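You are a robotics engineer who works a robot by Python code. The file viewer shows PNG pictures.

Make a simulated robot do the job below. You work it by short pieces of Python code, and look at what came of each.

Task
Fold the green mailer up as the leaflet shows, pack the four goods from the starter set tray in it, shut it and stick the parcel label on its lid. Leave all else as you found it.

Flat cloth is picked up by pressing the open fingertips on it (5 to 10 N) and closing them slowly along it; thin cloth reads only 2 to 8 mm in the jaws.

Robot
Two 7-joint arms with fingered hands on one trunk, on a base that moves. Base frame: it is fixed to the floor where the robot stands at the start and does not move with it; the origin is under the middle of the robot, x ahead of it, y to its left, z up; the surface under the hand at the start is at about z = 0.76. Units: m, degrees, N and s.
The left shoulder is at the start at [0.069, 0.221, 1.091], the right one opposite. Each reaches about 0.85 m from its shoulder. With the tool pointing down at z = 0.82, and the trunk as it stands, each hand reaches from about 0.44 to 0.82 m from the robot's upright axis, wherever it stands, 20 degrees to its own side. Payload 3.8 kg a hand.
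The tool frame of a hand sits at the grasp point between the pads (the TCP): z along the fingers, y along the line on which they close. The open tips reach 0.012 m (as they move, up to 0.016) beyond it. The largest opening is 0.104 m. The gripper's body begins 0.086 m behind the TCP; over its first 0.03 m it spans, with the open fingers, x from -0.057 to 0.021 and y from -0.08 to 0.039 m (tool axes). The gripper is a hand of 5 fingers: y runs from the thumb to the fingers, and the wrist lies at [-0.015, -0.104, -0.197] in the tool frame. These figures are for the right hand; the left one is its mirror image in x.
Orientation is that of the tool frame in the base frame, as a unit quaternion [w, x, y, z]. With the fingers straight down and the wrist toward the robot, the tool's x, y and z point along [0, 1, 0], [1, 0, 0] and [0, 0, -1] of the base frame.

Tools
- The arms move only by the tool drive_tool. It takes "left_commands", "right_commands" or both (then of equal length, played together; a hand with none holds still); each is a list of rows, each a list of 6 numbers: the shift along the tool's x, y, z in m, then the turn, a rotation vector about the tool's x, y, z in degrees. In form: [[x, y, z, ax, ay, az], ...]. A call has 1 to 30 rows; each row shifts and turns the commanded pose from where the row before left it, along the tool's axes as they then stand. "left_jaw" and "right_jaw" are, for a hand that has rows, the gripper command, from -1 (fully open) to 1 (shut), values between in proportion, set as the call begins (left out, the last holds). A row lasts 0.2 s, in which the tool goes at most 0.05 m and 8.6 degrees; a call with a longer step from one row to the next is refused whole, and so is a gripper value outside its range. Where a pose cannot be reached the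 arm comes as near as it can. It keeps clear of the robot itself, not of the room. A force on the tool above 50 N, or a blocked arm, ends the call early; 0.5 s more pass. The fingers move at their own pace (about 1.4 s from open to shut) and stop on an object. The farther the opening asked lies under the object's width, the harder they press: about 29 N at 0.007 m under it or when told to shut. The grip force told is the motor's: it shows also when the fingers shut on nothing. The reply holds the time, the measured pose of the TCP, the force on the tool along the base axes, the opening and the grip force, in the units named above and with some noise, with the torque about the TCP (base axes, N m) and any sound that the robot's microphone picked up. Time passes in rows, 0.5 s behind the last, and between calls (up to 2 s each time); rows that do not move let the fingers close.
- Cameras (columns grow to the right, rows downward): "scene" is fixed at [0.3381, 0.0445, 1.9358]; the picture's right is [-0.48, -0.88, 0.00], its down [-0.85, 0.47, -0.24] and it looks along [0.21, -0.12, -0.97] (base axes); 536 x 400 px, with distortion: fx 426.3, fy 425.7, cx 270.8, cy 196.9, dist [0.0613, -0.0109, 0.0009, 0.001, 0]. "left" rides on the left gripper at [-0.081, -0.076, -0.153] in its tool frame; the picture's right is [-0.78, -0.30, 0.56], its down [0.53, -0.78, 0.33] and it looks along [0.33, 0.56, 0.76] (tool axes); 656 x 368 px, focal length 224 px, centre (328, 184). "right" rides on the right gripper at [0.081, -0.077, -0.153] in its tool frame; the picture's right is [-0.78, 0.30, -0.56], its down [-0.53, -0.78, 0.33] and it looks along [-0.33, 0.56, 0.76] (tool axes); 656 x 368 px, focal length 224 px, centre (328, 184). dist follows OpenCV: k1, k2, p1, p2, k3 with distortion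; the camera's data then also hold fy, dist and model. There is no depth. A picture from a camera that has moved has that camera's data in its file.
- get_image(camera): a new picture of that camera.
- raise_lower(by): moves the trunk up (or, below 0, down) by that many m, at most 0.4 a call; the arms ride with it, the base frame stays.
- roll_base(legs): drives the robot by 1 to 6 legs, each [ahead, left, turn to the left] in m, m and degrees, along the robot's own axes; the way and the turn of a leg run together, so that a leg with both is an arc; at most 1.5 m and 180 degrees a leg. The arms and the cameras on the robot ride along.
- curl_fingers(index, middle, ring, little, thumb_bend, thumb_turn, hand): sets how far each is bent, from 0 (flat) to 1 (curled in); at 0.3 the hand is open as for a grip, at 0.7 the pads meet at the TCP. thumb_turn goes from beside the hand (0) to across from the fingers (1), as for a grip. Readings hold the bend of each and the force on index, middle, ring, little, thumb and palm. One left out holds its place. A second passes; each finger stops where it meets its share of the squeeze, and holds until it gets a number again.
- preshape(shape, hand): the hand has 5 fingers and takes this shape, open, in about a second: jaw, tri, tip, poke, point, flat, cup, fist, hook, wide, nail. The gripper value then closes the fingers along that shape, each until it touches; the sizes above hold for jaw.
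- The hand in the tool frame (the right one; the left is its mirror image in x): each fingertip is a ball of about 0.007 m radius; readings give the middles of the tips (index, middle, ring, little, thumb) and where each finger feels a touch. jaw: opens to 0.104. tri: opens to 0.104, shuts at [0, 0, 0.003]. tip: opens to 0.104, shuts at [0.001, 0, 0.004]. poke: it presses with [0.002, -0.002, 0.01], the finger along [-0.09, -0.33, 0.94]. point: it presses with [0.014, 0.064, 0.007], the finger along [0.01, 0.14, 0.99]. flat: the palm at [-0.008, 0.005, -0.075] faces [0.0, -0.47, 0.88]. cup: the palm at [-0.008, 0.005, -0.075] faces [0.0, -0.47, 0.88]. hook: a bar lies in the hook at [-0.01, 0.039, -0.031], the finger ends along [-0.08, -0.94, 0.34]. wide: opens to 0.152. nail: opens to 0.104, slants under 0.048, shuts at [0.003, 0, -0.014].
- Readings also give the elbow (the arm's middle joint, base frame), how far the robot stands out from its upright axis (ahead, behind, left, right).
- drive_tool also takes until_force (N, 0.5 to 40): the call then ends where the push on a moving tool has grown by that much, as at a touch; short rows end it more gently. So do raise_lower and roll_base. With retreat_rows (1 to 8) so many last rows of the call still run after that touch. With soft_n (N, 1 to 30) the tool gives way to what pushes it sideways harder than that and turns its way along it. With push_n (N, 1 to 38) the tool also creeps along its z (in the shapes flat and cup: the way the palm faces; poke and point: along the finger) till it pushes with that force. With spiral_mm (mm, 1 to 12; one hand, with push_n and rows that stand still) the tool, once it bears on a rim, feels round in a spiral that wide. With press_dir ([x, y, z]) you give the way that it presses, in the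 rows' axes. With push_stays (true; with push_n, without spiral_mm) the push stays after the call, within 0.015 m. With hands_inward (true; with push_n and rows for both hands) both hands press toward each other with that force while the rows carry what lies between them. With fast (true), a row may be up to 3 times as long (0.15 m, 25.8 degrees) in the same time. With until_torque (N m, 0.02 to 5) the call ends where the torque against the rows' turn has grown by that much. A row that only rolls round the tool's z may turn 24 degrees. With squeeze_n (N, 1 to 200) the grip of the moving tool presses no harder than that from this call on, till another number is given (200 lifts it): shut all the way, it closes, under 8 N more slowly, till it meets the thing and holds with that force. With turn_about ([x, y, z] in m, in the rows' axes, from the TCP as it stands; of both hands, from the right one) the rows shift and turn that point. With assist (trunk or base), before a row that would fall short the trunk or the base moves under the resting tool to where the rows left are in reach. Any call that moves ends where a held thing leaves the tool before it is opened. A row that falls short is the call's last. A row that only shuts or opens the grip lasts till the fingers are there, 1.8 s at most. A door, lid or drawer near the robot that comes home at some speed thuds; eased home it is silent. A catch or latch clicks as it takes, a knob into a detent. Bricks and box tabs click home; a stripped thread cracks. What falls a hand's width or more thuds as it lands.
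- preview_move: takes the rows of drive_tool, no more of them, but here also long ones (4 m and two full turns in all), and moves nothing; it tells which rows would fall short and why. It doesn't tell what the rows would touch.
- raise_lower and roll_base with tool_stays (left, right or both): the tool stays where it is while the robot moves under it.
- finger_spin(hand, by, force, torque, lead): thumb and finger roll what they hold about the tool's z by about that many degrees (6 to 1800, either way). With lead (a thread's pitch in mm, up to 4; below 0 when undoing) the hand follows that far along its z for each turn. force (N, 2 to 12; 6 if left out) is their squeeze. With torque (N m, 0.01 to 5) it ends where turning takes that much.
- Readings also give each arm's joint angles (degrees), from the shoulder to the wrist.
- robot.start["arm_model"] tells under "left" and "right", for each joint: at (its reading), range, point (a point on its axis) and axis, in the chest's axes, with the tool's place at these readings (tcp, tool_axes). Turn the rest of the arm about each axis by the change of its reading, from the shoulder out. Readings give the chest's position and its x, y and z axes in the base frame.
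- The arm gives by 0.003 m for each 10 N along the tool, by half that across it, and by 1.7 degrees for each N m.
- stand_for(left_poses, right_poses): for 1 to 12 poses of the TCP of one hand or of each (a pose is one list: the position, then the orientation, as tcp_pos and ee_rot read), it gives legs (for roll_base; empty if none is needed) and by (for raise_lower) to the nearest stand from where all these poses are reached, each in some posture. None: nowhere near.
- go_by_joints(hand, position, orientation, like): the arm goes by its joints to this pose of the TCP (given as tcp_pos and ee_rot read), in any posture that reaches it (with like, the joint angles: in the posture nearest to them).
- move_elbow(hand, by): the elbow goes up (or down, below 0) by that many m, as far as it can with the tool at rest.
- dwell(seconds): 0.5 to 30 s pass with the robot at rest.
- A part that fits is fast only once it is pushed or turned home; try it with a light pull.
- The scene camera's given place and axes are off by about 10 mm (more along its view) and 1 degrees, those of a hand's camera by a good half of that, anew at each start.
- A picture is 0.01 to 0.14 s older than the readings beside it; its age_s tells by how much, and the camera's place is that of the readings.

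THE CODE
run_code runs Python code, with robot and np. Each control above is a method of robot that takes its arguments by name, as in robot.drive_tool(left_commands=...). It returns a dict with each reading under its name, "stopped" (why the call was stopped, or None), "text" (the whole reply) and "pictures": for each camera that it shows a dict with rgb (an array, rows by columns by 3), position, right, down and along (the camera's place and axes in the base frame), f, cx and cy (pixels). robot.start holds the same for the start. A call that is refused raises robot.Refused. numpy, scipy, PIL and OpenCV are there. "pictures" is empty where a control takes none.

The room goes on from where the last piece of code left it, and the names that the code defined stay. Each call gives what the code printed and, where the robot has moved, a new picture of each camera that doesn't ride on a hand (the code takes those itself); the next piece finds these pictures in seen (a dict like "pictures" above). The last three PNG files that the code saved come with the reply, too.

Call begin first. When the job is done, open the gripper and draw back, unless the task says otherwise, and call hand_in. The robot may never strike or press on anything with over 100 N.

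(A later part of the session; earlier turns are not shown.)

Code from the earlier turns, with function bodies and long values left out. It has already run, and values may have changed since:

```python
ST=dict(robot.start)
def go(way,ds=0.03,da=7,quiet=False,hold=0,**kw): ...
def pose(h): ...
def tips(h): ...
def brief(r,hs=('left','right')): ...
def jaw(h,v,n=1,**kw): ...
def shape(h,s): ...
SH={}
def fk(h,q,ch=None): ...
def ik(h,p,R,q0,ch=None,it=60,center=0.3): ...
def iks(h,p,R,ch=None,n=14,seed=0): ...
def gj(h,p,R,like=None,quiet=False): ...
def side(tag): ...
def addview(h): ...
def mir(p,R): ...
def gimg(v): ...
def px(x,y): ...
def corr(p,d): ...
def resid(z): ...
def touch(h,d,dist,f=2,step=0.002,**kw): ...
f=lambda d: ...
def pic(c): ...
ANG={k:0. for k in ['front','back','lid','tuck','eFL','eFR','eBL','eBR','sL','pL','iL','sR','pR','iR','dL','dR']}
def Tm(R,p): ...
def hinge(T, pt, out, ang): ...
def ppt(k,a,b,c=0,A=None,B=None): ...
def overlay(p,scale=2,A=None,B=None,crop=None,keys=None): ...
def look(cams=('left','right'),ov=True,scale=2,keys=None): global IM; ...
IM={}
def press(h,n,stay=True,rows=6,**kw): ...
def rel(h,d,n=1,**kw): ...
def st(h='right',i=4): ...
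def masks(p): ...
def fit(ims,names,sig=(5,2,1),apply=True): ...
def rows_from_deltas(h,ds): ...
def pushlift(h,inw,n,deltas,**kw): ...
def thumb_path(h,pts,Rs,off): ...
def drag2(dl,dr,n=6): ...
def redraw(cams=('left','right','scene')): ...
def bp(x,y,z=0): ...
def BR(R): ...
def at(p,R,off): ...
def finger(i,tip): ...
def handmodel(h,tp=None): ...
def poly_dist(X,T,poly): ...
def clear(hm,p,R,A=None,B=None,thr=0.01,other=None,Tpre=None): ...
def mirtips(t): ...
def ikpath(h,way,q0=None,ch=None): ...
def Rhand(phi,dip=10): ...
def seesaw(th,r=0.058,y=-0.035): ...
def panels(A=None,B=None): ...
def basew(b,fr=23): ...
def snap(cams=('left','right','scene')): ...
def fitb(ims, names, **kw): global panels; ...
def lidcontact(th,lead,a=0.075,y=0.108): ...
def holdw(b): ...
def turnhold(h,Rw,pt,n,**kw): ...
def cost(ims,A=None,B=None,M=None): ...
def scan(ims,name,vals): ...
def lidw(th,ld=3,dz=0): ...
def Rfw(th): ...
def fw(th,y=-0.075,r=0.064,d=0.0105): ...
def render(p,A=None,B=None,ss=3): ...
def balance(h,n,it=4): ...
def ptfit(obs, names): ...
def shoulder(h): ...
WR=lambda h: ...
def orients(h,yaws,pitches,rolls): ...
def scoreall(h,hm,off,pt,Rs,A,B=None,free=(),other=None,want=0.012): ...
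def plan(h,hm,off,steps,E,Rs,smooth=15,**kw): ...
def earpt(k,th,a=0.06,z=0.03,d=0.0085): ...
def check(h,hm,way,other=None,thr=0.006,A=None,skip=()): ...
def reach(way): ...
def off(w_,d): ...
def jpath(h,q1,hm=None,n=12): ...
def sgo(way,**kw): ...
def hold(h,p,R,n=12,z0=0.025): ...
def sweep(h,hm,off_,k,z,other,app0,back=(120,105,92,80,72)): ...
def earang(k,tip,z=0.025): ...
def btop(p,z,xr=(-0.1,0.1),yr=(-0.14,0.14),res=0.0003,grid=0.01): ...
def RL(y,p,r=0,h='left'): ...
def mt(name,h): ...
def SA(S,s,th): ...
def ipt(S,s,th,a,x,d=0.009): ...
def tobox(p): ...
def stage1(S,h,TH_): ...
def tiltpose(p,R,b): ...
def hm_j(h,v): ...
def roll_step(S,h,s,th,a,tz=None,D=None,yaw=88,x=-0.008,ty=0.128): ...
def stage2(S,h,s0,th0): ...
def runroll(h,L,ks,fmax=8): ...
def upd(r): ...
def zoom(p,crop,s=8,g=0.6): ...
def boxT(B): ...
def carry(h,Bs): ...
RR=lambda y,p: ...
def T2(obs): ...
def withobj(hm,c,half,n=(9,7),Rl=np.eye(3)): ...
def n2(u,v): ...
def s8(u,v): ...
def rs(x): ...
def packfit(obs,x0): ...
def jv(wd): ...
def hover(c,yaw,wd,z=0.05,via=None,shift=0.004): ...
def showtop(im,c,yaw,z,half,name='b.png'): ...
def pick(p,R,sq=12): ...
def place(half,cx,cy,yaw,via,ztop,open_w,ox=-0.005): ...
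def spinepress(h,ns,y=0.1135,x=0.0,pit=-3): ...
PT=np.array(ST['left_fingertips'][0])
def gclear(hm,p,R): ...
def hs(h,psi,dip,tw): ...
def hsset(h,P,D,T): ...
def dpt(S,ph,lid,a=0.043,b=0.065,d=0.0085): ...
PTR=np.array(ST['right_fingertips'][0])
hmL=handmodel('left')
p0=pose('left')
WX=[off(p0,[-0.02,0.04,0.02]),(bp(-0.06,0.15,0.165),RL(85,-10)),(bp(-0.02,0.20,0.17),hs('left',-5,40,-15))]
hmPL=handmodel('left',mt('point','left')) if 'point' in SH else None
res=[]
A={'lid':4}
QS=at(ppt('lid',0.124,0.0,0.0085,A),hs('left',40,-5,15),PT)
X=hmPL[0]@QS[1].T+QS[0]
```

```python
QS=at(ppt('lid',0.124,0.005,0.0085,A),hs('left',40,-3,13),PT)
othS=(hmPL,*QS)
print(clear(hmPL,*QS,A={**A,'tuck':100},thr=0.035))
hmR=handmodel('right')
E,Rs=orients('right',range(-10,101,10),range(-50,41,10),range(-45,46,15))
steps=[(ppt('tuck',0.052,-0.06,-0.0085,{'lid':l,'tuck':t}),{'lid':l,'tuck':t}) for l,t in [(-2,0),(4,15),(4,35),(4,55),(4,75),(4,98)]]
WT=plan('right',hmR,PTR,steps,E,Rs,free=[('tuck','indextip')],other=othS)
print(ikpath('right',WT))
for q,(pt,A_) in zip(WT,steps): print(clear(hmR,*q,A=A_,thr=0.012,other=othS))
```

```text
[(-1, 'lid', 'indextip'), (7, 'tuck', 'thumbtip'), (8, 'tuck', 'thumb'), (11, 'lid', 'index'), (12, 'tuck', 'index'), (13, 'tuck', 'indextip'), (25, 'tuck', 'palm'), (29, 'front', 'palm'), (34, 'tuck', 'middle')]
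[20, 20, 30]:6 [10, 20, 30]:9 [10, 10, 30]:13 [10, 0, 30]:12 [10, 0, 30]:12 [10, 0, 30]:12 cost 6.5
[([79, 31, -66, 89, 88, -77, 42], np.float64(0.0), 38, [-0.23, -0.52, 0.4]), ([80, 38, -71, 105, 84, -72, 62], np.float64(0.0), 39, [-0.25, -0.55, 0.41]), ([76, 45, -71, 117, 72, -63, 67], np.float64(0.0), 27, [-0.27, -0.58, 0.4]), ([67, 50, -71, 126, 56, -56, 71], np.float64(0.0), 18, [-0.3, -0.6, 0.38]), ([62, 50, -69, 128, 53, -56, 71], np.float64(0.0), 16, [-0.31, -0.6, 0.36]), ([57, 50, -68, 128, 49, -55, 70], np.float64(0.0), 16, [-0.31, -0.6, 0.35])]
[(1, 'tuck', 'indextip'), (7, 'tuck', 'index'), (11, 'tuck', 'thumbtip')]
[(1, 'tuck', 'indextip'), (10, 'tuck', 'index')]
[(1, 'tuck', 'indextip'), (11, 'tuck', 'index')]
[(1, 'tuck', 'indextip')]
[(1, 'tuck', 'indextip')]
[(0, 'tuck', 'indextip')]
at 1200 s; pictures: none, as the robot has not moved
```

```python
shape('left','point'); jaw('left',ST.get('left_jaw',0) if False else 0.0) if False else None
print(ST['left_fingertips'],ST['left_shape'],ST['left_bend'])
hmL=handmodel('left'); PT=np.array(ST['left_fingertips'][0])
QS=at(ppt('lid',0.124,0.005,0.0085,{'lid':4}),hs('left',40,-3,13),PT)
WS=[at(bp(-0.0,0.16,0.19),hs('left',5,25,-5),PT),at(bp(-0.025,0.09,0.195),hs('left',22,10,5),PT),off(QS,[-0.07,0.02,0]),off(QS,[-0.02,0,0])]
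print(check('left',hmL,WS,thr=0.012)); print(ikpath('left',WS)); print(reach({'left':WS}))
```

```text
[[-0.0143, 0.0652, -0.0013], [0.0103, -0.0086, -0.0517], [0.0251, -0.0105, -0.0584], [0.0358, -0.0106, -0.0594], [-0.0179, 0.0334, -0.0284]] point [0.27, 0.96, 0.97, 0.95, 1.0, 0.57]
True
[([118, 121, -147, 128, 132, -17, -4], np.float64(0.0029), 0, [-0.6, 0.31, 0.38]), ([128, 147, -147, 141, 134, -7, -37], np.float64(0.2357), 0, [-0.67, 0.22, 0.31]), ([68, 37, -136, 117, 121, 106, 26], np.float64(0.0), 9, [-0.28, 0.21, 0.33]), ([25, 45, -79, 111, 101, 70, 15], np.float64(0.0), 33, [-0.4, 0.23, 0.25])]
left hand would fall short: row 2, 3, 4 (row 2: joint 3, 5 at its end (1 is at the shoulder); short by 0.079 m and 20.0 degrees; another posture of the arm reaches the last pose; with assist the robot looks for a place from which the rows are in reach)
left fingertips at the last pose, as now bent (base frame): [[0.62, 0.184, 0.958], [0.538, 0.19, 0.916], [0.536, 0.196, 0.901], [0.539, 0.197, 0.89], [0.58, 0.19, 0.954]]
False
at 1202 s; pictures: scene
```

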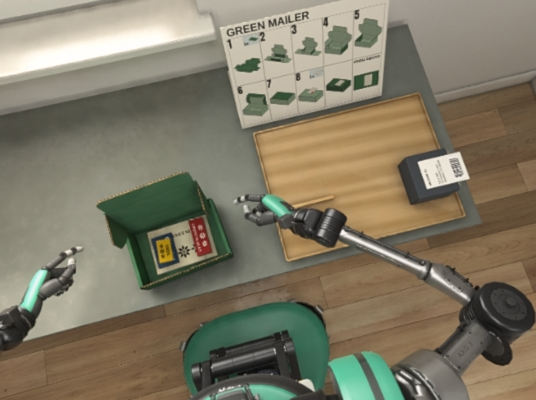

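```python
for tgt in (off(QS,[-0.08,0.03,0]),at(bp(-0.02,0.15,0.19),hs('left',5,-3,13),PT)):
    s=iks('left',*tgt,n=8)
    for q,mg,P_ in s: print(q.round(),round(mg),P_[3].round(2))
    q=min(s,key=lambda o:np.abs(o[0]-np.array([25,55,-75,110,100,55,25])).sum())[0]
    jpath('left',q,hmL,8)
```

```text
[  4.  49. -66. 118.  89.  66.  16.] 26 [-0.48  0.25  0.25]
[ -28.   25.  -28.  118. -122.  -36. -153.] 19 [-0.61  0.16  0.22]
[-40. -19.  -4. 118. 138. -29. -74.] 4 [-0.66 -0.05  0.24]
0.0 [-0.13  0.12  0.17] zmin 0.17 xmax -0.06 elbow [-0.5   0.34  0.49] []
0.14 [-0.12  0.09  0.13] zmin 0.13 xmax -0.05 elbow [-0.48  0.34  0.46] []
0.29 [-0.11  0.06  0.11] zmin 0.11 xmax -0.04 elbow [-0.46  0.34  0.42] [(22, 'dL', 'indextip'), (23, 'dL', 'thumb')]
0.43 [-0.1   0.02  0.1 ] zmin 0.09 xmax -0.04 elbow [-0.45  0.33  0.39] [(-5, 'dL', 'indextip'), (-2, 'dL', 'thumbtip')]
0.57 [-0.1  -0.02  0.1 ] zmin 0.09 xmax -0.04 elbow [-0.45  0.32  0.35] [(-8, 'dL', 'index'), (3, 'pL', 'little')]
0.71 [-0.11 -0.05  0.11] zmin 0.09 xmax -0.06 elbow [-0.46  0.3   0.31] [(15, 'iL', 'little'), (15, 'pL', 'little')]
0.86 [-0.12 -0.07  0.14] zmin 0.11 xmax -0.08 elbow [-0.46  0.28  0.28] [(23, 'front', 'palm'), (25, 'iL', 'palm')]
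1.0 [-0.15 -0.09  0.17] zmin 0.12 xmax -0.11 elbow [-0.48  0.25  0.25] []
[ 33.  81. -93. 104.  54.  66.  80.] 40 [-0.45  0.33  0.39]
[-22.   2.  29. 104. 118. -72. -21.] 25 [-0.6   0.07  0.19]
[ 169.  103.  137.  104. -135.  -59.  -95.] 1 [-0.49  0.33  0.37]
0.0 [-0.13  0.12  0.17] zmin 0.17 xmax -0.06 elbow [-0.5   0.34  0.49] []
0.14 [-0.11  0.14  0.14] zmin 0.14 xmax -0.04 elbow [-0.49  0.34  0.48] []
0.29 [-0.09  0.16  0.12] zmin 0.12 xmax -0.03 elbow [-0.48  0.34  0.46] []
0.43 [-0.08  0.16  0.11] zmin 0.11 xmax -0.02 elbow [-0.48  0.34  0.45] []
0.57 [-0.08  0.15  0.12] zmin 0.11 xmax -0.03 elbow [-0.47  0.34  0.44] []
0.71 [-0.1   0.12  0.13] zmin 0.11 xmax -0.04 elbow [-0.47  0.34  0.42] []
0.86 [-0.13  0.09  0.15] zmin 0.12 xmax -0.07 elbow [-0.46  0.33  0.41] []
1.0 [-0.18  0.06  0.16] zmin 0.11 xmax -0.12 elbow [-0.45  0.33  0.39] []
at 1202 s; pictures: none, as the robot has not moved
```

```python
print(tobox(tips('left')[0]))
WS=[at(bp(0.03,0.19,0.18),hs('left',-12,20,0),PT),at(bp(0.02,0.19,0.18),hs('left',-10,0,13),PT),at(bp(-0.02,0.14,0.19),hs('left',0,-3,13),PT),at(bp(-0.02,0.07,0.2),hs('left',15,-3,13),PT),at(bp(0.01,0.02,0.2),hs('left',32,-3,13),PT),off(QS,[-0.02,0,0])]
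print(check('left',hmL,WS,thr=0.012)); print(ikpath('left',WS)); print(reach({'left':WS}))
```

```text
[0.0447 0.1966 0.1684]
True
[([54, 90, -92, 94, 164, -51, -54], np.float64(0.1672), 0, [-0.47, 0.34, 0.44]), ([-12, 35, 12, 81, 140, -76, -29], np.float64(0.0), 24, [-0.53, 0.22, 0.22]), ([-21, 5, 27, 102, 119, -74, -20], np.float64(0.0), 28, [-0.59, 0.09, 0.19]), ([-33, -3, 12, 116, 119, -48, -32], np.float64(0.0), 20, [-0.64, 0.04, 0.21]), ([-33, -12, -3, 116, 128, -28, -58], np.float64(0.0), 11, [-0.64, -0.02, 0.21]), ([-28, -20, -5, 111, 135, -23, -74], np.float64(0.0), 3, [-0.61, -0.06, 0.21])]
left hand would fall short: row 1, 2, 3, 4, 5, 6 (row 1: joint 3, 5 at its end (1 is at the shoulder); short by 0.004 m and 9.0 degrees; another posture of the arm reaches the last pose; with assist the robot looks for a place from which the rows are in reach)
left fingertips at the last pose, as now bent (base frame): [[0.62, 0.184, 0.958], [0.538, 0.19, 0.916], [0.536, 0.196, 0.9], [0.539, 0.197, 0.89], [0.579, 0.19, 0.954]]
False
at 1202 s; pictures: scene
```

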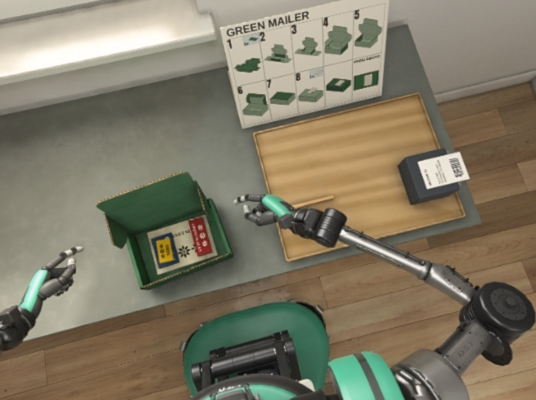

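```python
tgt=at(bp(0.0,0.19,0.21),hs('left',0,-3,13),PT)
q,e,mg,P_=ik('left',tgt[0],tgt[1],np.array([33,81,-93,104,54,66,80.]),None); print(q.round(),e,mg)
jpath('left',q,hmL,8)
r=gj('left',*tgt,like=q)
WS=[at(bp(-0.02,0.14,0.2),hs('left',5,-3,13),PT),at(bp(-0.02,0.07,0.2),hs('left',17,-3,13),PT),at(bp(0.01,0.02,0.2),hs('left',32,-3,13),PT),off(QS,[-0.02,0,0])]
print(check('left',hmL,WS,thr=0.012)); print(ikpath('left',WS)); print(reach({'left':WS}))
```

```text
[ 17.  84. -70.  98.  43.  67.  96.] 2.492202909756497e-16 46.13490748882033
0.0 [-0.13  0.12  0.17] zmin 0.17 xmax -0.06 elbow [-0.5   0.34  0.49] []
0.14 [-0.1   0.16  0.14] zmin 0.15 xmax -0.04 elbow [-0.49  0.34  0.48] []
0.29 [-0.07  0.18  0.14] zmin 0.14 xmax -0.01 elbow [-0.48  0.34  0.47] []
0.43 [-0.06  0.19  0.14] zmin 0.14 xmax -0.0 elbow [-0.48  0.34  0.46] []
0.57 [-0.06  0.18  0.15] zmin 0.14 xmax -0.0 elbow [-0.47  0.34  0.44] []
0.71 [-0.07  0.16  0.17] zmin 0.15 xmax -0.02 elbow [-0.47  0.34  0.43] []
0.86 [-0.11  0.13  0.18] zmin 0.15 xmax -0.05 elbow [-0.47  0.34  0.42] []
1.0 [-0.17  0.1   0.18] zmin 0.13 xmax -0.11 elbow [-0.47  0.33  0.4 ] []
Traceback (most recent call last):
  File "code189", line 5, in <module>
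    r=gj('left',*tgt,like=q)
  File "code16", line 5, in gj
    r=upd(robot.go_by_joints(hand=h,position=toB(p).tolist(),orientation=[float(x) for x in R2q(TR@R)],like=[float(x) for x in like]))
          ~~~~~~~~~~~~~~~~~~^^^^^^^^^^^^^^^^^^^^^^^^^^^^^^^^^^^^^^^^^^^^^^^^^^^^^^^^^^^^^^^^^^^^^^^^^^^^^^^^^^^^^^^^^^^^^^^^^^^^^^^^^
Refused: it found no way there; nothing moved
at 1202 s; pictures: scene
```

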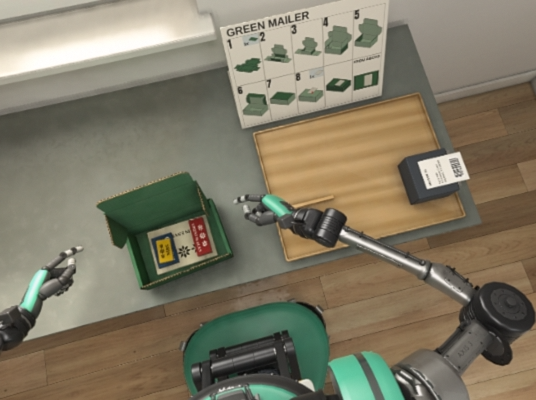

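```python
def jway(h,q1,n=12,q0=None):
    q0=np.array(ST[h+'_joint angles'] if q0 is None else q0,float)
    return [fk(h,q0+(np.array(q1)-q0)*t)[:2] for t in np.linspace(0,1,n+1)[1:]]
WJ=jway('left',q)
print(check('left',hmL,WJ,thr=0.02)); print(reach({'left':WJ}))
print(reach({'left':WJ+WS}))
```

```text
True
True
True
at 1202 s; pictures: scene
```

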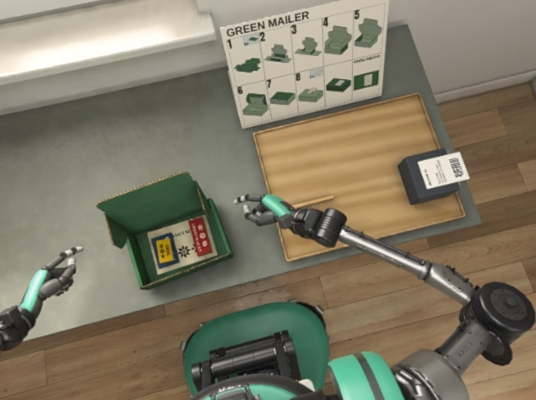

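```python
r=go({'left':WJ},ds=0.02,da=6)
WS=[at(bp(-0.02,0.14,0.2),hs('left',5,-3,13),PT),at(bp(-0.02,0.07,0.2),hs('left',17,-3,13),PT),at(bp(0.01,0.02,0.2),hs('left',32,-3,13),PT),off(QS,[-0.02,0,0])]
print(check('left',hmL,WS,thr=0.012)); print(ikpath('left',WS))
r=sgo({'left':WS},ds=0.015,da=5)
snap(); fit([IM['left'],IM['right'],IM['scene']],['lid','back','x','y','yaw']); redraw()
```

```text
left p [-0.1659  0.1024  0.1821] F [ 0.3 -1.2  0.7] w 0.0962 g 0.1 ff [0.1, 0.0, 0.1, 0.1, 0.0, 0.0] j [44, 84, -99, 98, 47, 68, 94]
True
[([24, 81, -82, 107, 54, 63, 79], np.float64(0.0), 37, [-0.46, 0.33, 0.4]), ([12, 71, -71, 116, 72, 56, 51], np.float64(0.0), 28, [-0.46, 0.31, 0.34]), ([4, 50, -61, 115, 85, 55, 24], np.float64(0.0), 29, [-0.47, 0.25, 0.26]), ([2, 37, -53, 110, 87, 52, 14], np.float64(0.0), 34, [-0.48, 0.2, 0.22])]
left p [-0.0828 -0.1115  0.1707] F [ 0.  -0.4 -0.2] w 0.0962 g 0.0 ff [0.1, 0.0, 0.0, 0.0, 0.1, 0.1] j [36, 46, -91, 111, 106, 76, 17]
{'lid': -2.6, 'back': 89.6, 'x': -0.0834, 'y': -0.0758, 'yaw': 6.9}
at 1210 s; pictures: scene, left.png, right.png, scene.png
```

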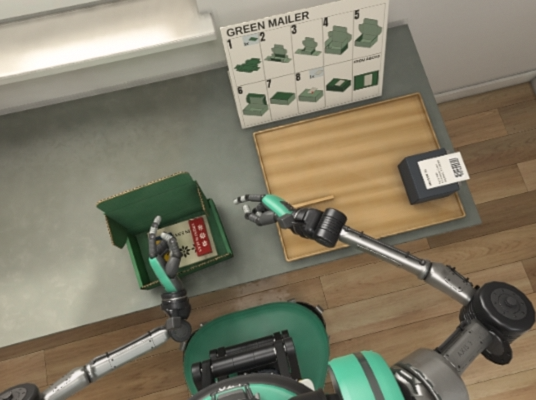

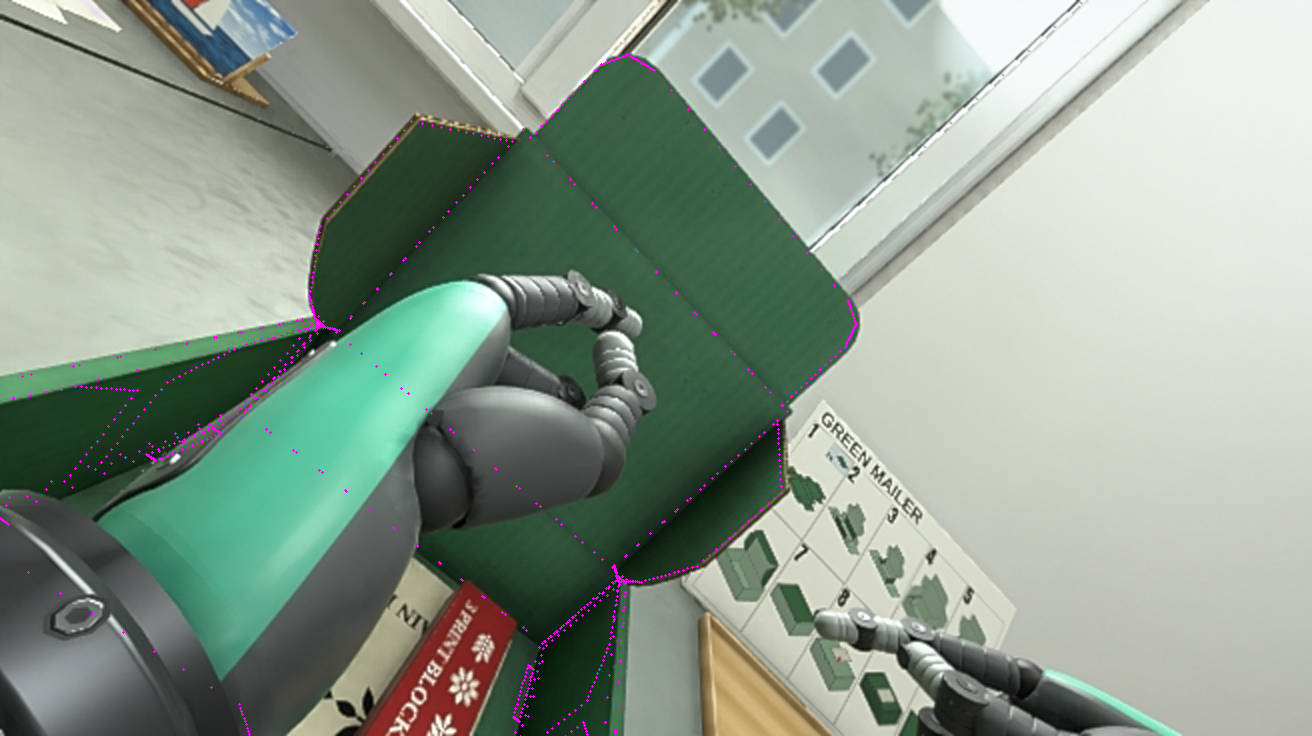

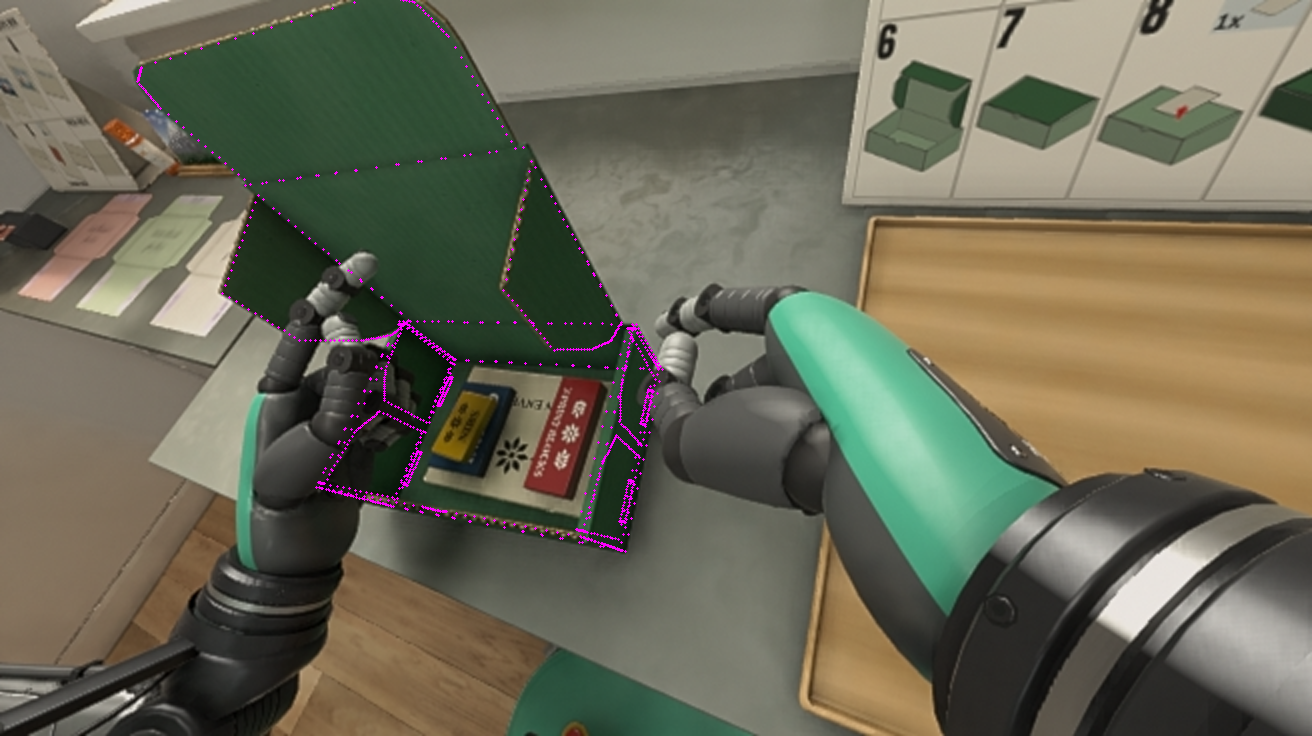

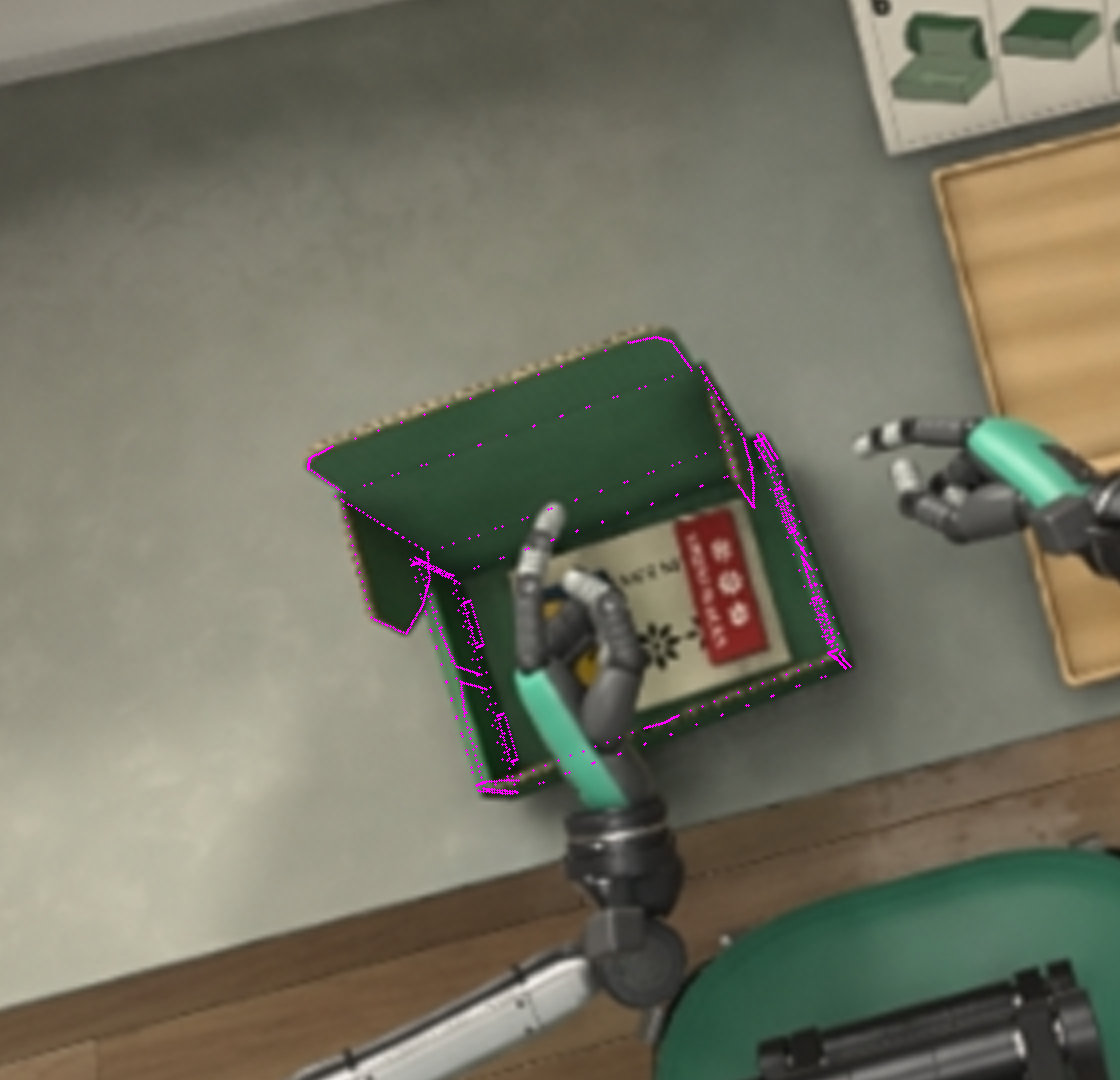

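```python
PT=np.array(ST['left_fingertips'][0]); hmL=handmodel('left')
QS=at(ppt('lid',0.125,0.0,0.0085,{'lid':4}),hs('left',40,-3,13),PT)
r=sgo({'left':[QS]},ds=0.005)
othS=(hmL,*pose('left')); print(tobox(tips('left')[0]))
TS=[(-2.6,0,(20,20,30)),(4,12,(15,20,30)),(4,25,(10,15,30)),(4,40,(10,10,30)),(4,55,(10,3,30)),(4,70,(10,0,30)),(4,85,(10,0,30)),(4,98,(10,0,30))]
def tq(l,t,o,a=0.052,y=-0.05,d=0.0085): return at(ppt('tuck',a,y,-d,{'lid':l,'tuck':t}),RL(*o,'right'),PTR)
WT=[tq(*x) for x in TS]
for q_,(l,t,o) in zip(WT,TS): print(t,clear(hmR,*q_,A={'lid':l,'tuck':t},thr=0.012,other=othS))
p0=pose('right')
WA=[off(p0,[0.02,0,0.08]),at(bp(0.10,-0.17,0.32),RL(40,5,30,'right'),PTR),off(WT[0],[0.008,0,0.045]),off(WT[0],[0.008,0,0.0])]
print(check('right',hmR,WA,thr=0.008,other=othS)); print(ikpath('right',WA+WT)); print(reach({'right':WA+WT}))
```

```text
left p [-0.0583 -0.1121  0.1745] F [0.8 0.5 0.2] w 0.0962 g 0.1 ff [0.0, 0.1, 0.0, 0.0, 0.0, 0.0] j [37, 44, -90, 109, 108, 74, 17]
[ 0.064  -0.001   0.2015]
0 [(1, 'tuck', 'indextip'), (7, 'tuck', 'index'), (11, 'tuck', 'thumbtip')]
12 [(1, 'tuck', 'indextip'), (10, 'tuck', 'index')]
25 [(1, 'tuck', 'indextip'), (11, 'tuck', 'index')]
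40 [(1, 'tuck', 'indextip')]
55 [(1, 'tuck', 'indextip')]
70 [(1, 'tuck', 'indextip')]
85 [(0, 'tuck', 'indextip'), (35, 'other:thumb', 'indextip')]
98 [(0, 'tuck', 'indextip'), (27, 'other:thumb', 'indextip')]
True
[([44, 67, -49, 125, 77, -44, 67], np.float64(0.0), 19, [-0.39, -0.66, 0.37]), ([74, 41, -54, 80, 103, -81, -1], np.float64(0.0), 34, [-0.26, -0.57, 0.39]), ([87, 28, -69, 85, 94, -78, 43], np.float64(0.0), 37, [-0.22, -0.51, 0.44]), ([83, 29, -71, 86, 91, -74, 41], np.float64(0.0), 41, [-0.22, -0.51, 0.42]), ([83, 30, -71, 88, 91, -73, 43], np.float64(0.0), 42, [-0.22, -0.52, 0.42]), ([83, 36, -73, 101, 88, -71, 55], np.float64(0.0), 43, [-0.24, -0.54, 0.42]), ([81, 40, -73, 111, 79, -67, 66], np.float64(0.0), 33, [-0.25, -0.56, 0.41]), ([77, 44, -73, 118, 71, -63, 69], np.float64(0.0), 26, [-0.26, -0.58, 0.4]), ([70, 47, -72, 125, 60, -59, 72], np.float64(0.0), 19, [-0.28, -0.59, 0.38]), ([65, 48, -70, 127, 52, -57, 72], np.float64(0.0), 17, [-0.29, -0.6, 0.36]), ([61, 48, -69, 128, 50, -57, 72], np.float64(0.0), 16, [-0.3, -0.59, 0.35]), ([57, 48, -67, 127, 48, -57, 71], np.float64(0.0), 17, [-0.31, -0.59, 0.34])]
True
at 1212 s; pictures: scene
```

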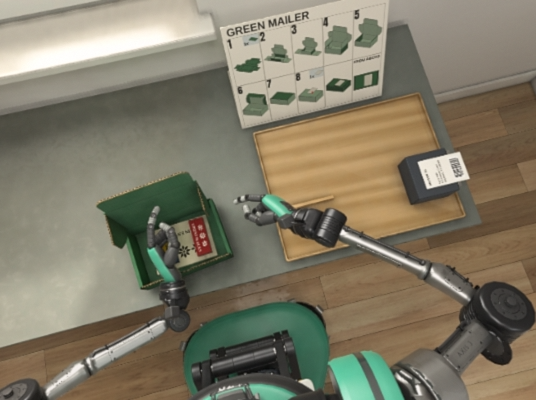

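```python
WT=[tq(*x,y=-0.012) for x in TS]
for q_,(l,t,o) in zip(WT,TS): print(t,clear(hmR,*q_,A={'lid':l,'tuck':t},thr=0.012,other=othS))
WA=[off(p0,[0.02,0,0.08]),at(bp(0.10,-0.16,0.325),RL(40,5,30,'right'),PTR),off(WT[0],[0.008,0,0.045]),off(WT[0],[0.008,0,0.0])]
ok=check('right',hmR,WA,thr=0.007,other=othS); print(ok,ikpath('right',WA+WT)[2:5]); 
if ok and reach({'right':WA+WT}):
    r=go({'right':WA[:3]},ds=0.02,da=6); r=go({'right':WA[3:]},ds=0.006)
    snap(); redraw()
```

```text
0 [(1, 'tuck', 'indextip'), (4, 'tuck', 'ring'), (7, 'tuck', 'index'), (8, 'tuck', 'middle'), (9, 'tuck', 'little'), (11, 'tuck', 'thumbtip')]
12 [(1, 'tuck', 'indextip'), (7, 'tuck', 'ring'), (10, 'tuck', 'index'), (11, 'tuck', 'middle')]
25 [(1, 'tuck', 'indextip'), (10, 'tuck', 'ring'), (11, 'tuck', 'index')]
40 [(1, 'tuck', 'indextip'), (11, 'tuck', 'ring')]
55 [(1, 'tuck', 'indextip'), (11, 'tuck', 'ring')]
70 [(1, 'tuck', 'indextip'), (37, 'other:thumbtip', 'indextip')]
85 [(0, 'tuck', 'indextip'), (24, 'other:thumbtip', 'indextip')]
98 [(0, 'tuck', 'indextip'), (12, 'other:thumbtip', 'indextip')]
 seg 3 {('tuck', 'ring'): 4}
False [([88, 23, -70, 83, 92, -77, 46], np.float64(0.0), 38, [-0.21, -0.48, 0.44]), ([84, 24, -72, 84, 90, -73, 45], np.float64(0.0), 42, [-0.21, -0.49, 0.42]), ([84, 25, -73, 86, 89, -73, 46], np.float64(0.0), 42, [-0.21, -0.49, 0.42])]
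at 1212 s; pictures: none, as the robot has not moved
```

```python
E,Rs=orients('right',range(-10,61,10),range(-30,36,5),range(-10,41,5))
LT=[(-2.6,0),(4,12),(4,25),(4,40),(4,55),(4,70),(4,85),(4,98)]
steps=[(ppt('tuck',0.053,-0.018,-0.0085,{'lid':l,'tuck':t}),{'lid':l,'tuck':t}) for l,t in LT]
WT=plan('right',hmR,PTR,steps,E,Rs,free=[('tuck','indextip')],other=othS)
for q_,(l,t) in zip(WT,LT): print(t,clear(hmR,*q_,A={'lid':l,'tuck':t},thr=0.012,other=othS))
WA=[off(p0,[0.02,0,0.08]),at(bp(0.10,-0.16,0.325),RL(40,5,30,'right'),PTR),off(WT[0],[0.006,0,0.045]),off(WT[0],[0.006,0,0.0])]
ok=check('right',hmR,WA,thr=0.006,other=othS); print(ok,ikpath('right',WA+WT)[2:],reach({'right':WA+WT}))
```

```text
[20, 20, 25]:6 [20, 15, 20]:9 [20, 10, 20]:11 [20, 0, 20]:11 [20, -5, 20]:12 [20, -10, 20]:12 [20, -15, 20]:12 [20, -20, 20]:0 cost 14.9
0 [(2, 'tuck', 'indextip'), (6, 'tuck', 'index'), (9, 'tuck', 'ring'), (12, 'tuck', 'middle')]
12 [(1, 'tuck', 'indextip'), (9, 'tuck', 'index')]
25 [(1, 'tuck', 'indextip'), (11, 'tuck', 'index')]
40 [(1, 'tuck', 'indextip'), (11, 'tuck', 'ring'), (12, 'tuck', 'index')]
55 [(1, 'tuck', 'indextip')]
70 [(1, 'tuck', 'indextip'), (38, 'other:thumbtip', 'indextip')]
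85 [(1, 'tuck', 'indextip'), (24, 'other:thumbtip', 'indextip')]
98 [(1, 'tuck', 'indextip'), (12, 'other:thumbtip', 'indextip')]
True [([91, 22, -73, 83, 92, -79, 45], np.float64(0.0), 36, [-0.21, -0.48, 0.45]), ([87, 24, -75, 84, 89, -74, 44], np.float64(0.0), 41, [-0.21, -0.49, 0.43]), ([87, 24, -76, 86, 89, -74, 45], np.float64(0.0), 41, [-0.21, -0.49, 0.43]), ([88, 30, -78, 100, 83, -72, 52], np.float64(0.0), 43, [-0.22, -0.52, 0.44]), ([86, 34, -78, 108, 77, -68, 55], np.float64(0.0), 36, [-0.23, -0.53, 0.43]), ([79, 39, -77, 119, 62, -62, 61], np.float64(0.0), 25, [-0.25, -0.56, 0.4]), ([72, 42, -75, 124, 52, -59, 63], np.float64(0.0), 20, [-0.26, -0.57, 0.38]), ([64, 44, -73, 127, 42, -56, 64], np.float64(0.0), 17, [-0.28, -0.58, 0.35]), ([55, 45, -71, 129, 31, -53, 64], np.float64(0.0), 15, [-0.3, -0.58, 0.32]), ([46, 45, -68, 129, 21, -48, 63], np.float64(0.0), 15, [-0.33, -0.58, 0.3])] True
at 1212 s; pictures: scene
```

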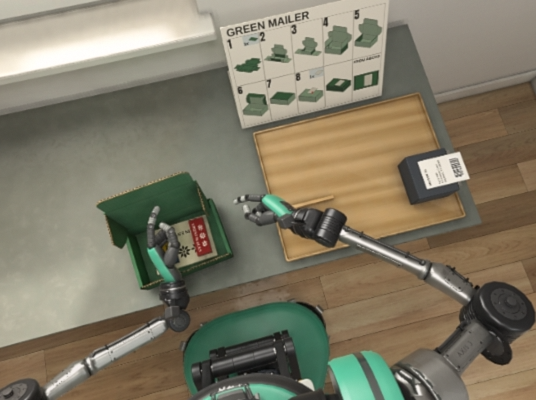

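```python
r=go({'right':WA[:3]},ds=0.02,da=6); r=go({'right':WA[3:]},ds=0.006)
snap(); redraw()
```

```text
right p [-0.0287 -0.1181  0.3391] F [ 0.3 -0.1  0. ] w 0.0001 g 0.1 ff [0.1, 0.1, 0.1, 0.0, 0.0, 0.0] j [84, 19, -62, 82, 83, -86, 44]
right p [-0.0276 -0.1208  0.2939] F [ 0.1  0.1 -0.1] w 0.0001 g 0.1 ff [0.0, 0.0, 0.0, 0.0, 0.0, 0.1] j [80, 21, -65, 84, 81, -81, 43]
at 1219 s; pictures: scene, left.png, right.png, scene.png
```

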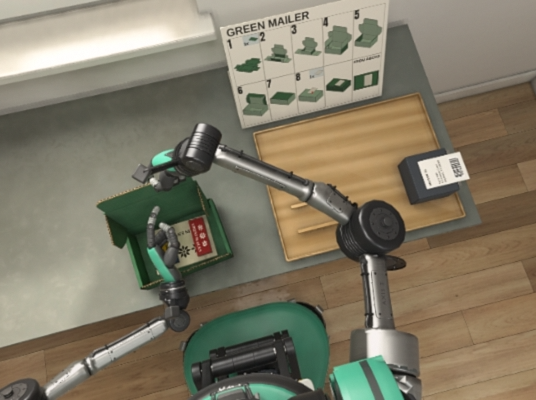

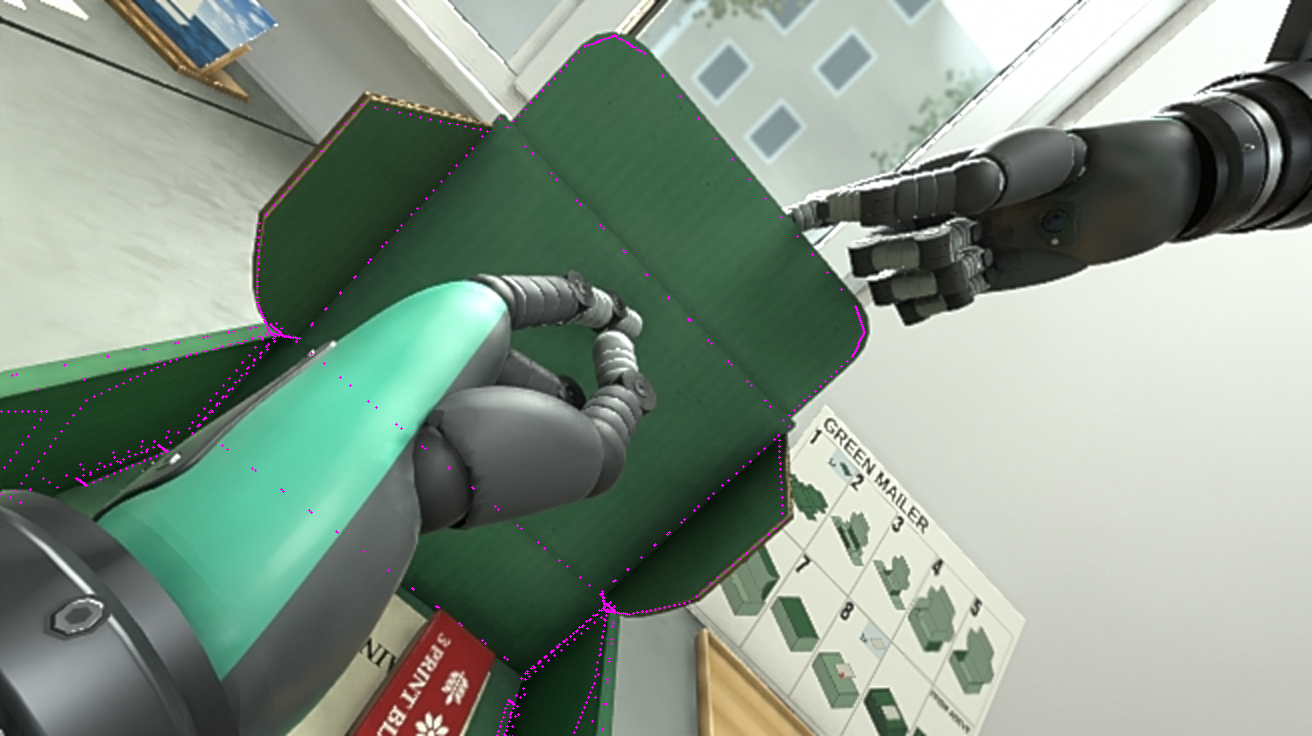

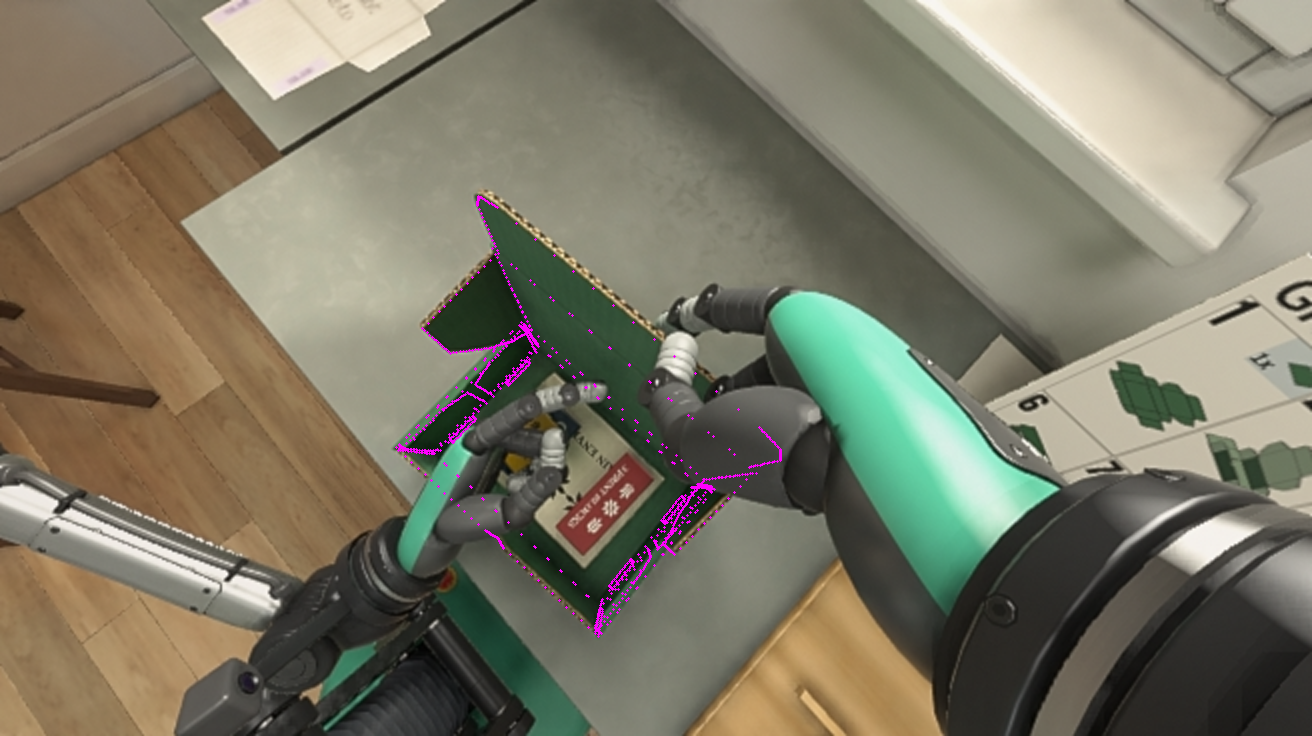

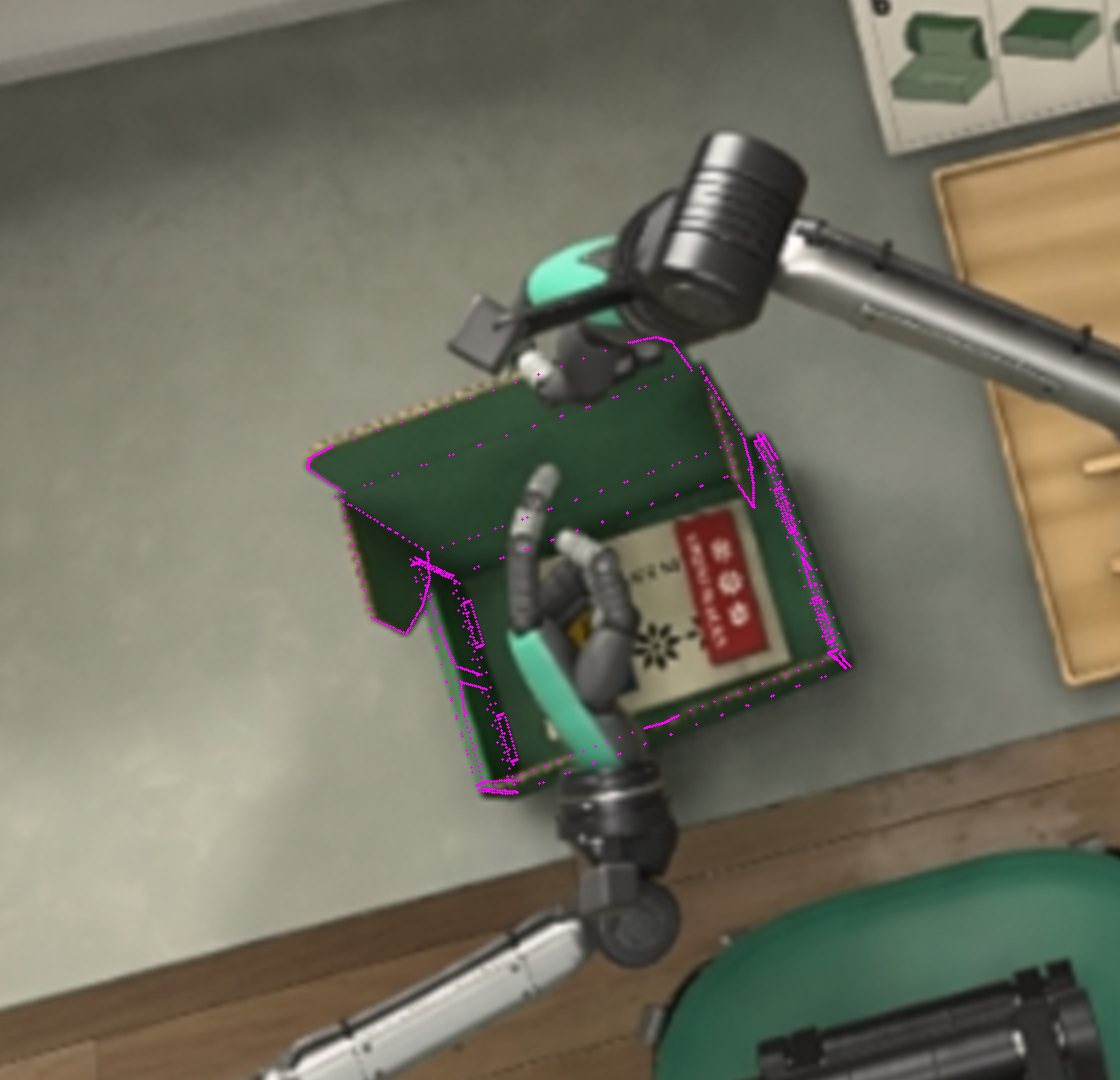

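```python
for q_ in WT[:4]:
    r=go({'right':[q_]},ds=0.005,da=3,hold=2,quiet=True); brief(r)
    if r['stopped']: break
snap(); ANG.update(lid=4,tuck=38); fit([IM['left'],IM['right'],IM['scene']],['lid','tuck','back','x','y','yaw']); redraw()
```

```text
left p [-0.0581 -0.1118  0.1741] F [-0.1 -0.5  0.5] w 0.0962 g 0.0 ff [0.0, 0.0, 0.1, 0.1, 0.0, 0.0] j [37, 45, -90, 109, 108, 74, 17]
right p [-0.0333 -0.12    0.2944] F [-0.  -0.7 -0.1] w 0.0001 g 0.1 ff [0.0, 0.1, 0.0, 0.1, 0.0, 0.1] j [79, 22, -65, 86, 81, -81, 45]
left p [-0.0612 -0.1128  0.1736] F [-4.  -1.   1.4] w 0.0962 g 0.0 ff [3.7, 0.1, 0.1, 0.0, 0.1, 0.0] j [37, 44, -90, 109, 108, 74, 17]
right p [-0.0673 -0.1253  0.2903] F [ 2.8  0.4 -1.6] w 0.0961 g 0.1 ff [2.5, 0.0, 0.0, 0.1, 0.0, 0.0] j [78, 27, -66, 100, 75, -80, 50]
left p [-0.0607 -0.1126  0.1729] F [-4.3 -1.4  0.3] w 0.0962 g 0.0 ff [4.3, 0.1, 0.0, 0.0, 0.0, 0.0] j [37, 44, -90, 109, 108, 74, 17]
right p [-0.0787 -0.1272  0.2831] F [ 3.4  1.7 -0.9] w 0.0 g 0.0 ff [3.1, 0.0, 0.0, 0.0, 0.0, 0.0] j [76, 31, -66, 108, 70, -76, 53]
left p [-0.0607 -0.113   0.1722] F [-4.3 -1.3 -2.8] w 0.0962 g 0.1 ff [5.0, 0.0, 0.1, 0.0, 0.0, 0.0] j [37, 44, -90, 108, 108, 74, 18]
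right p [-0.0946 -0.1295  0.2668] F [3.7 1.9 1.4] w 0.0 g 0.0 ff [4.4, 0.0, 0.0, 0.0, 0.0, 0.1] j [70, 38, -68, 119, 59, -66, 57]
{'lid': 12.0, 'tuck': 16.0, 'back': 90.4, 'x': -0.0691, 'y': -0.0703, 'yaw': -0.9}
at 1226 s; pictures: scene, left.png, right.png, scene.png
```

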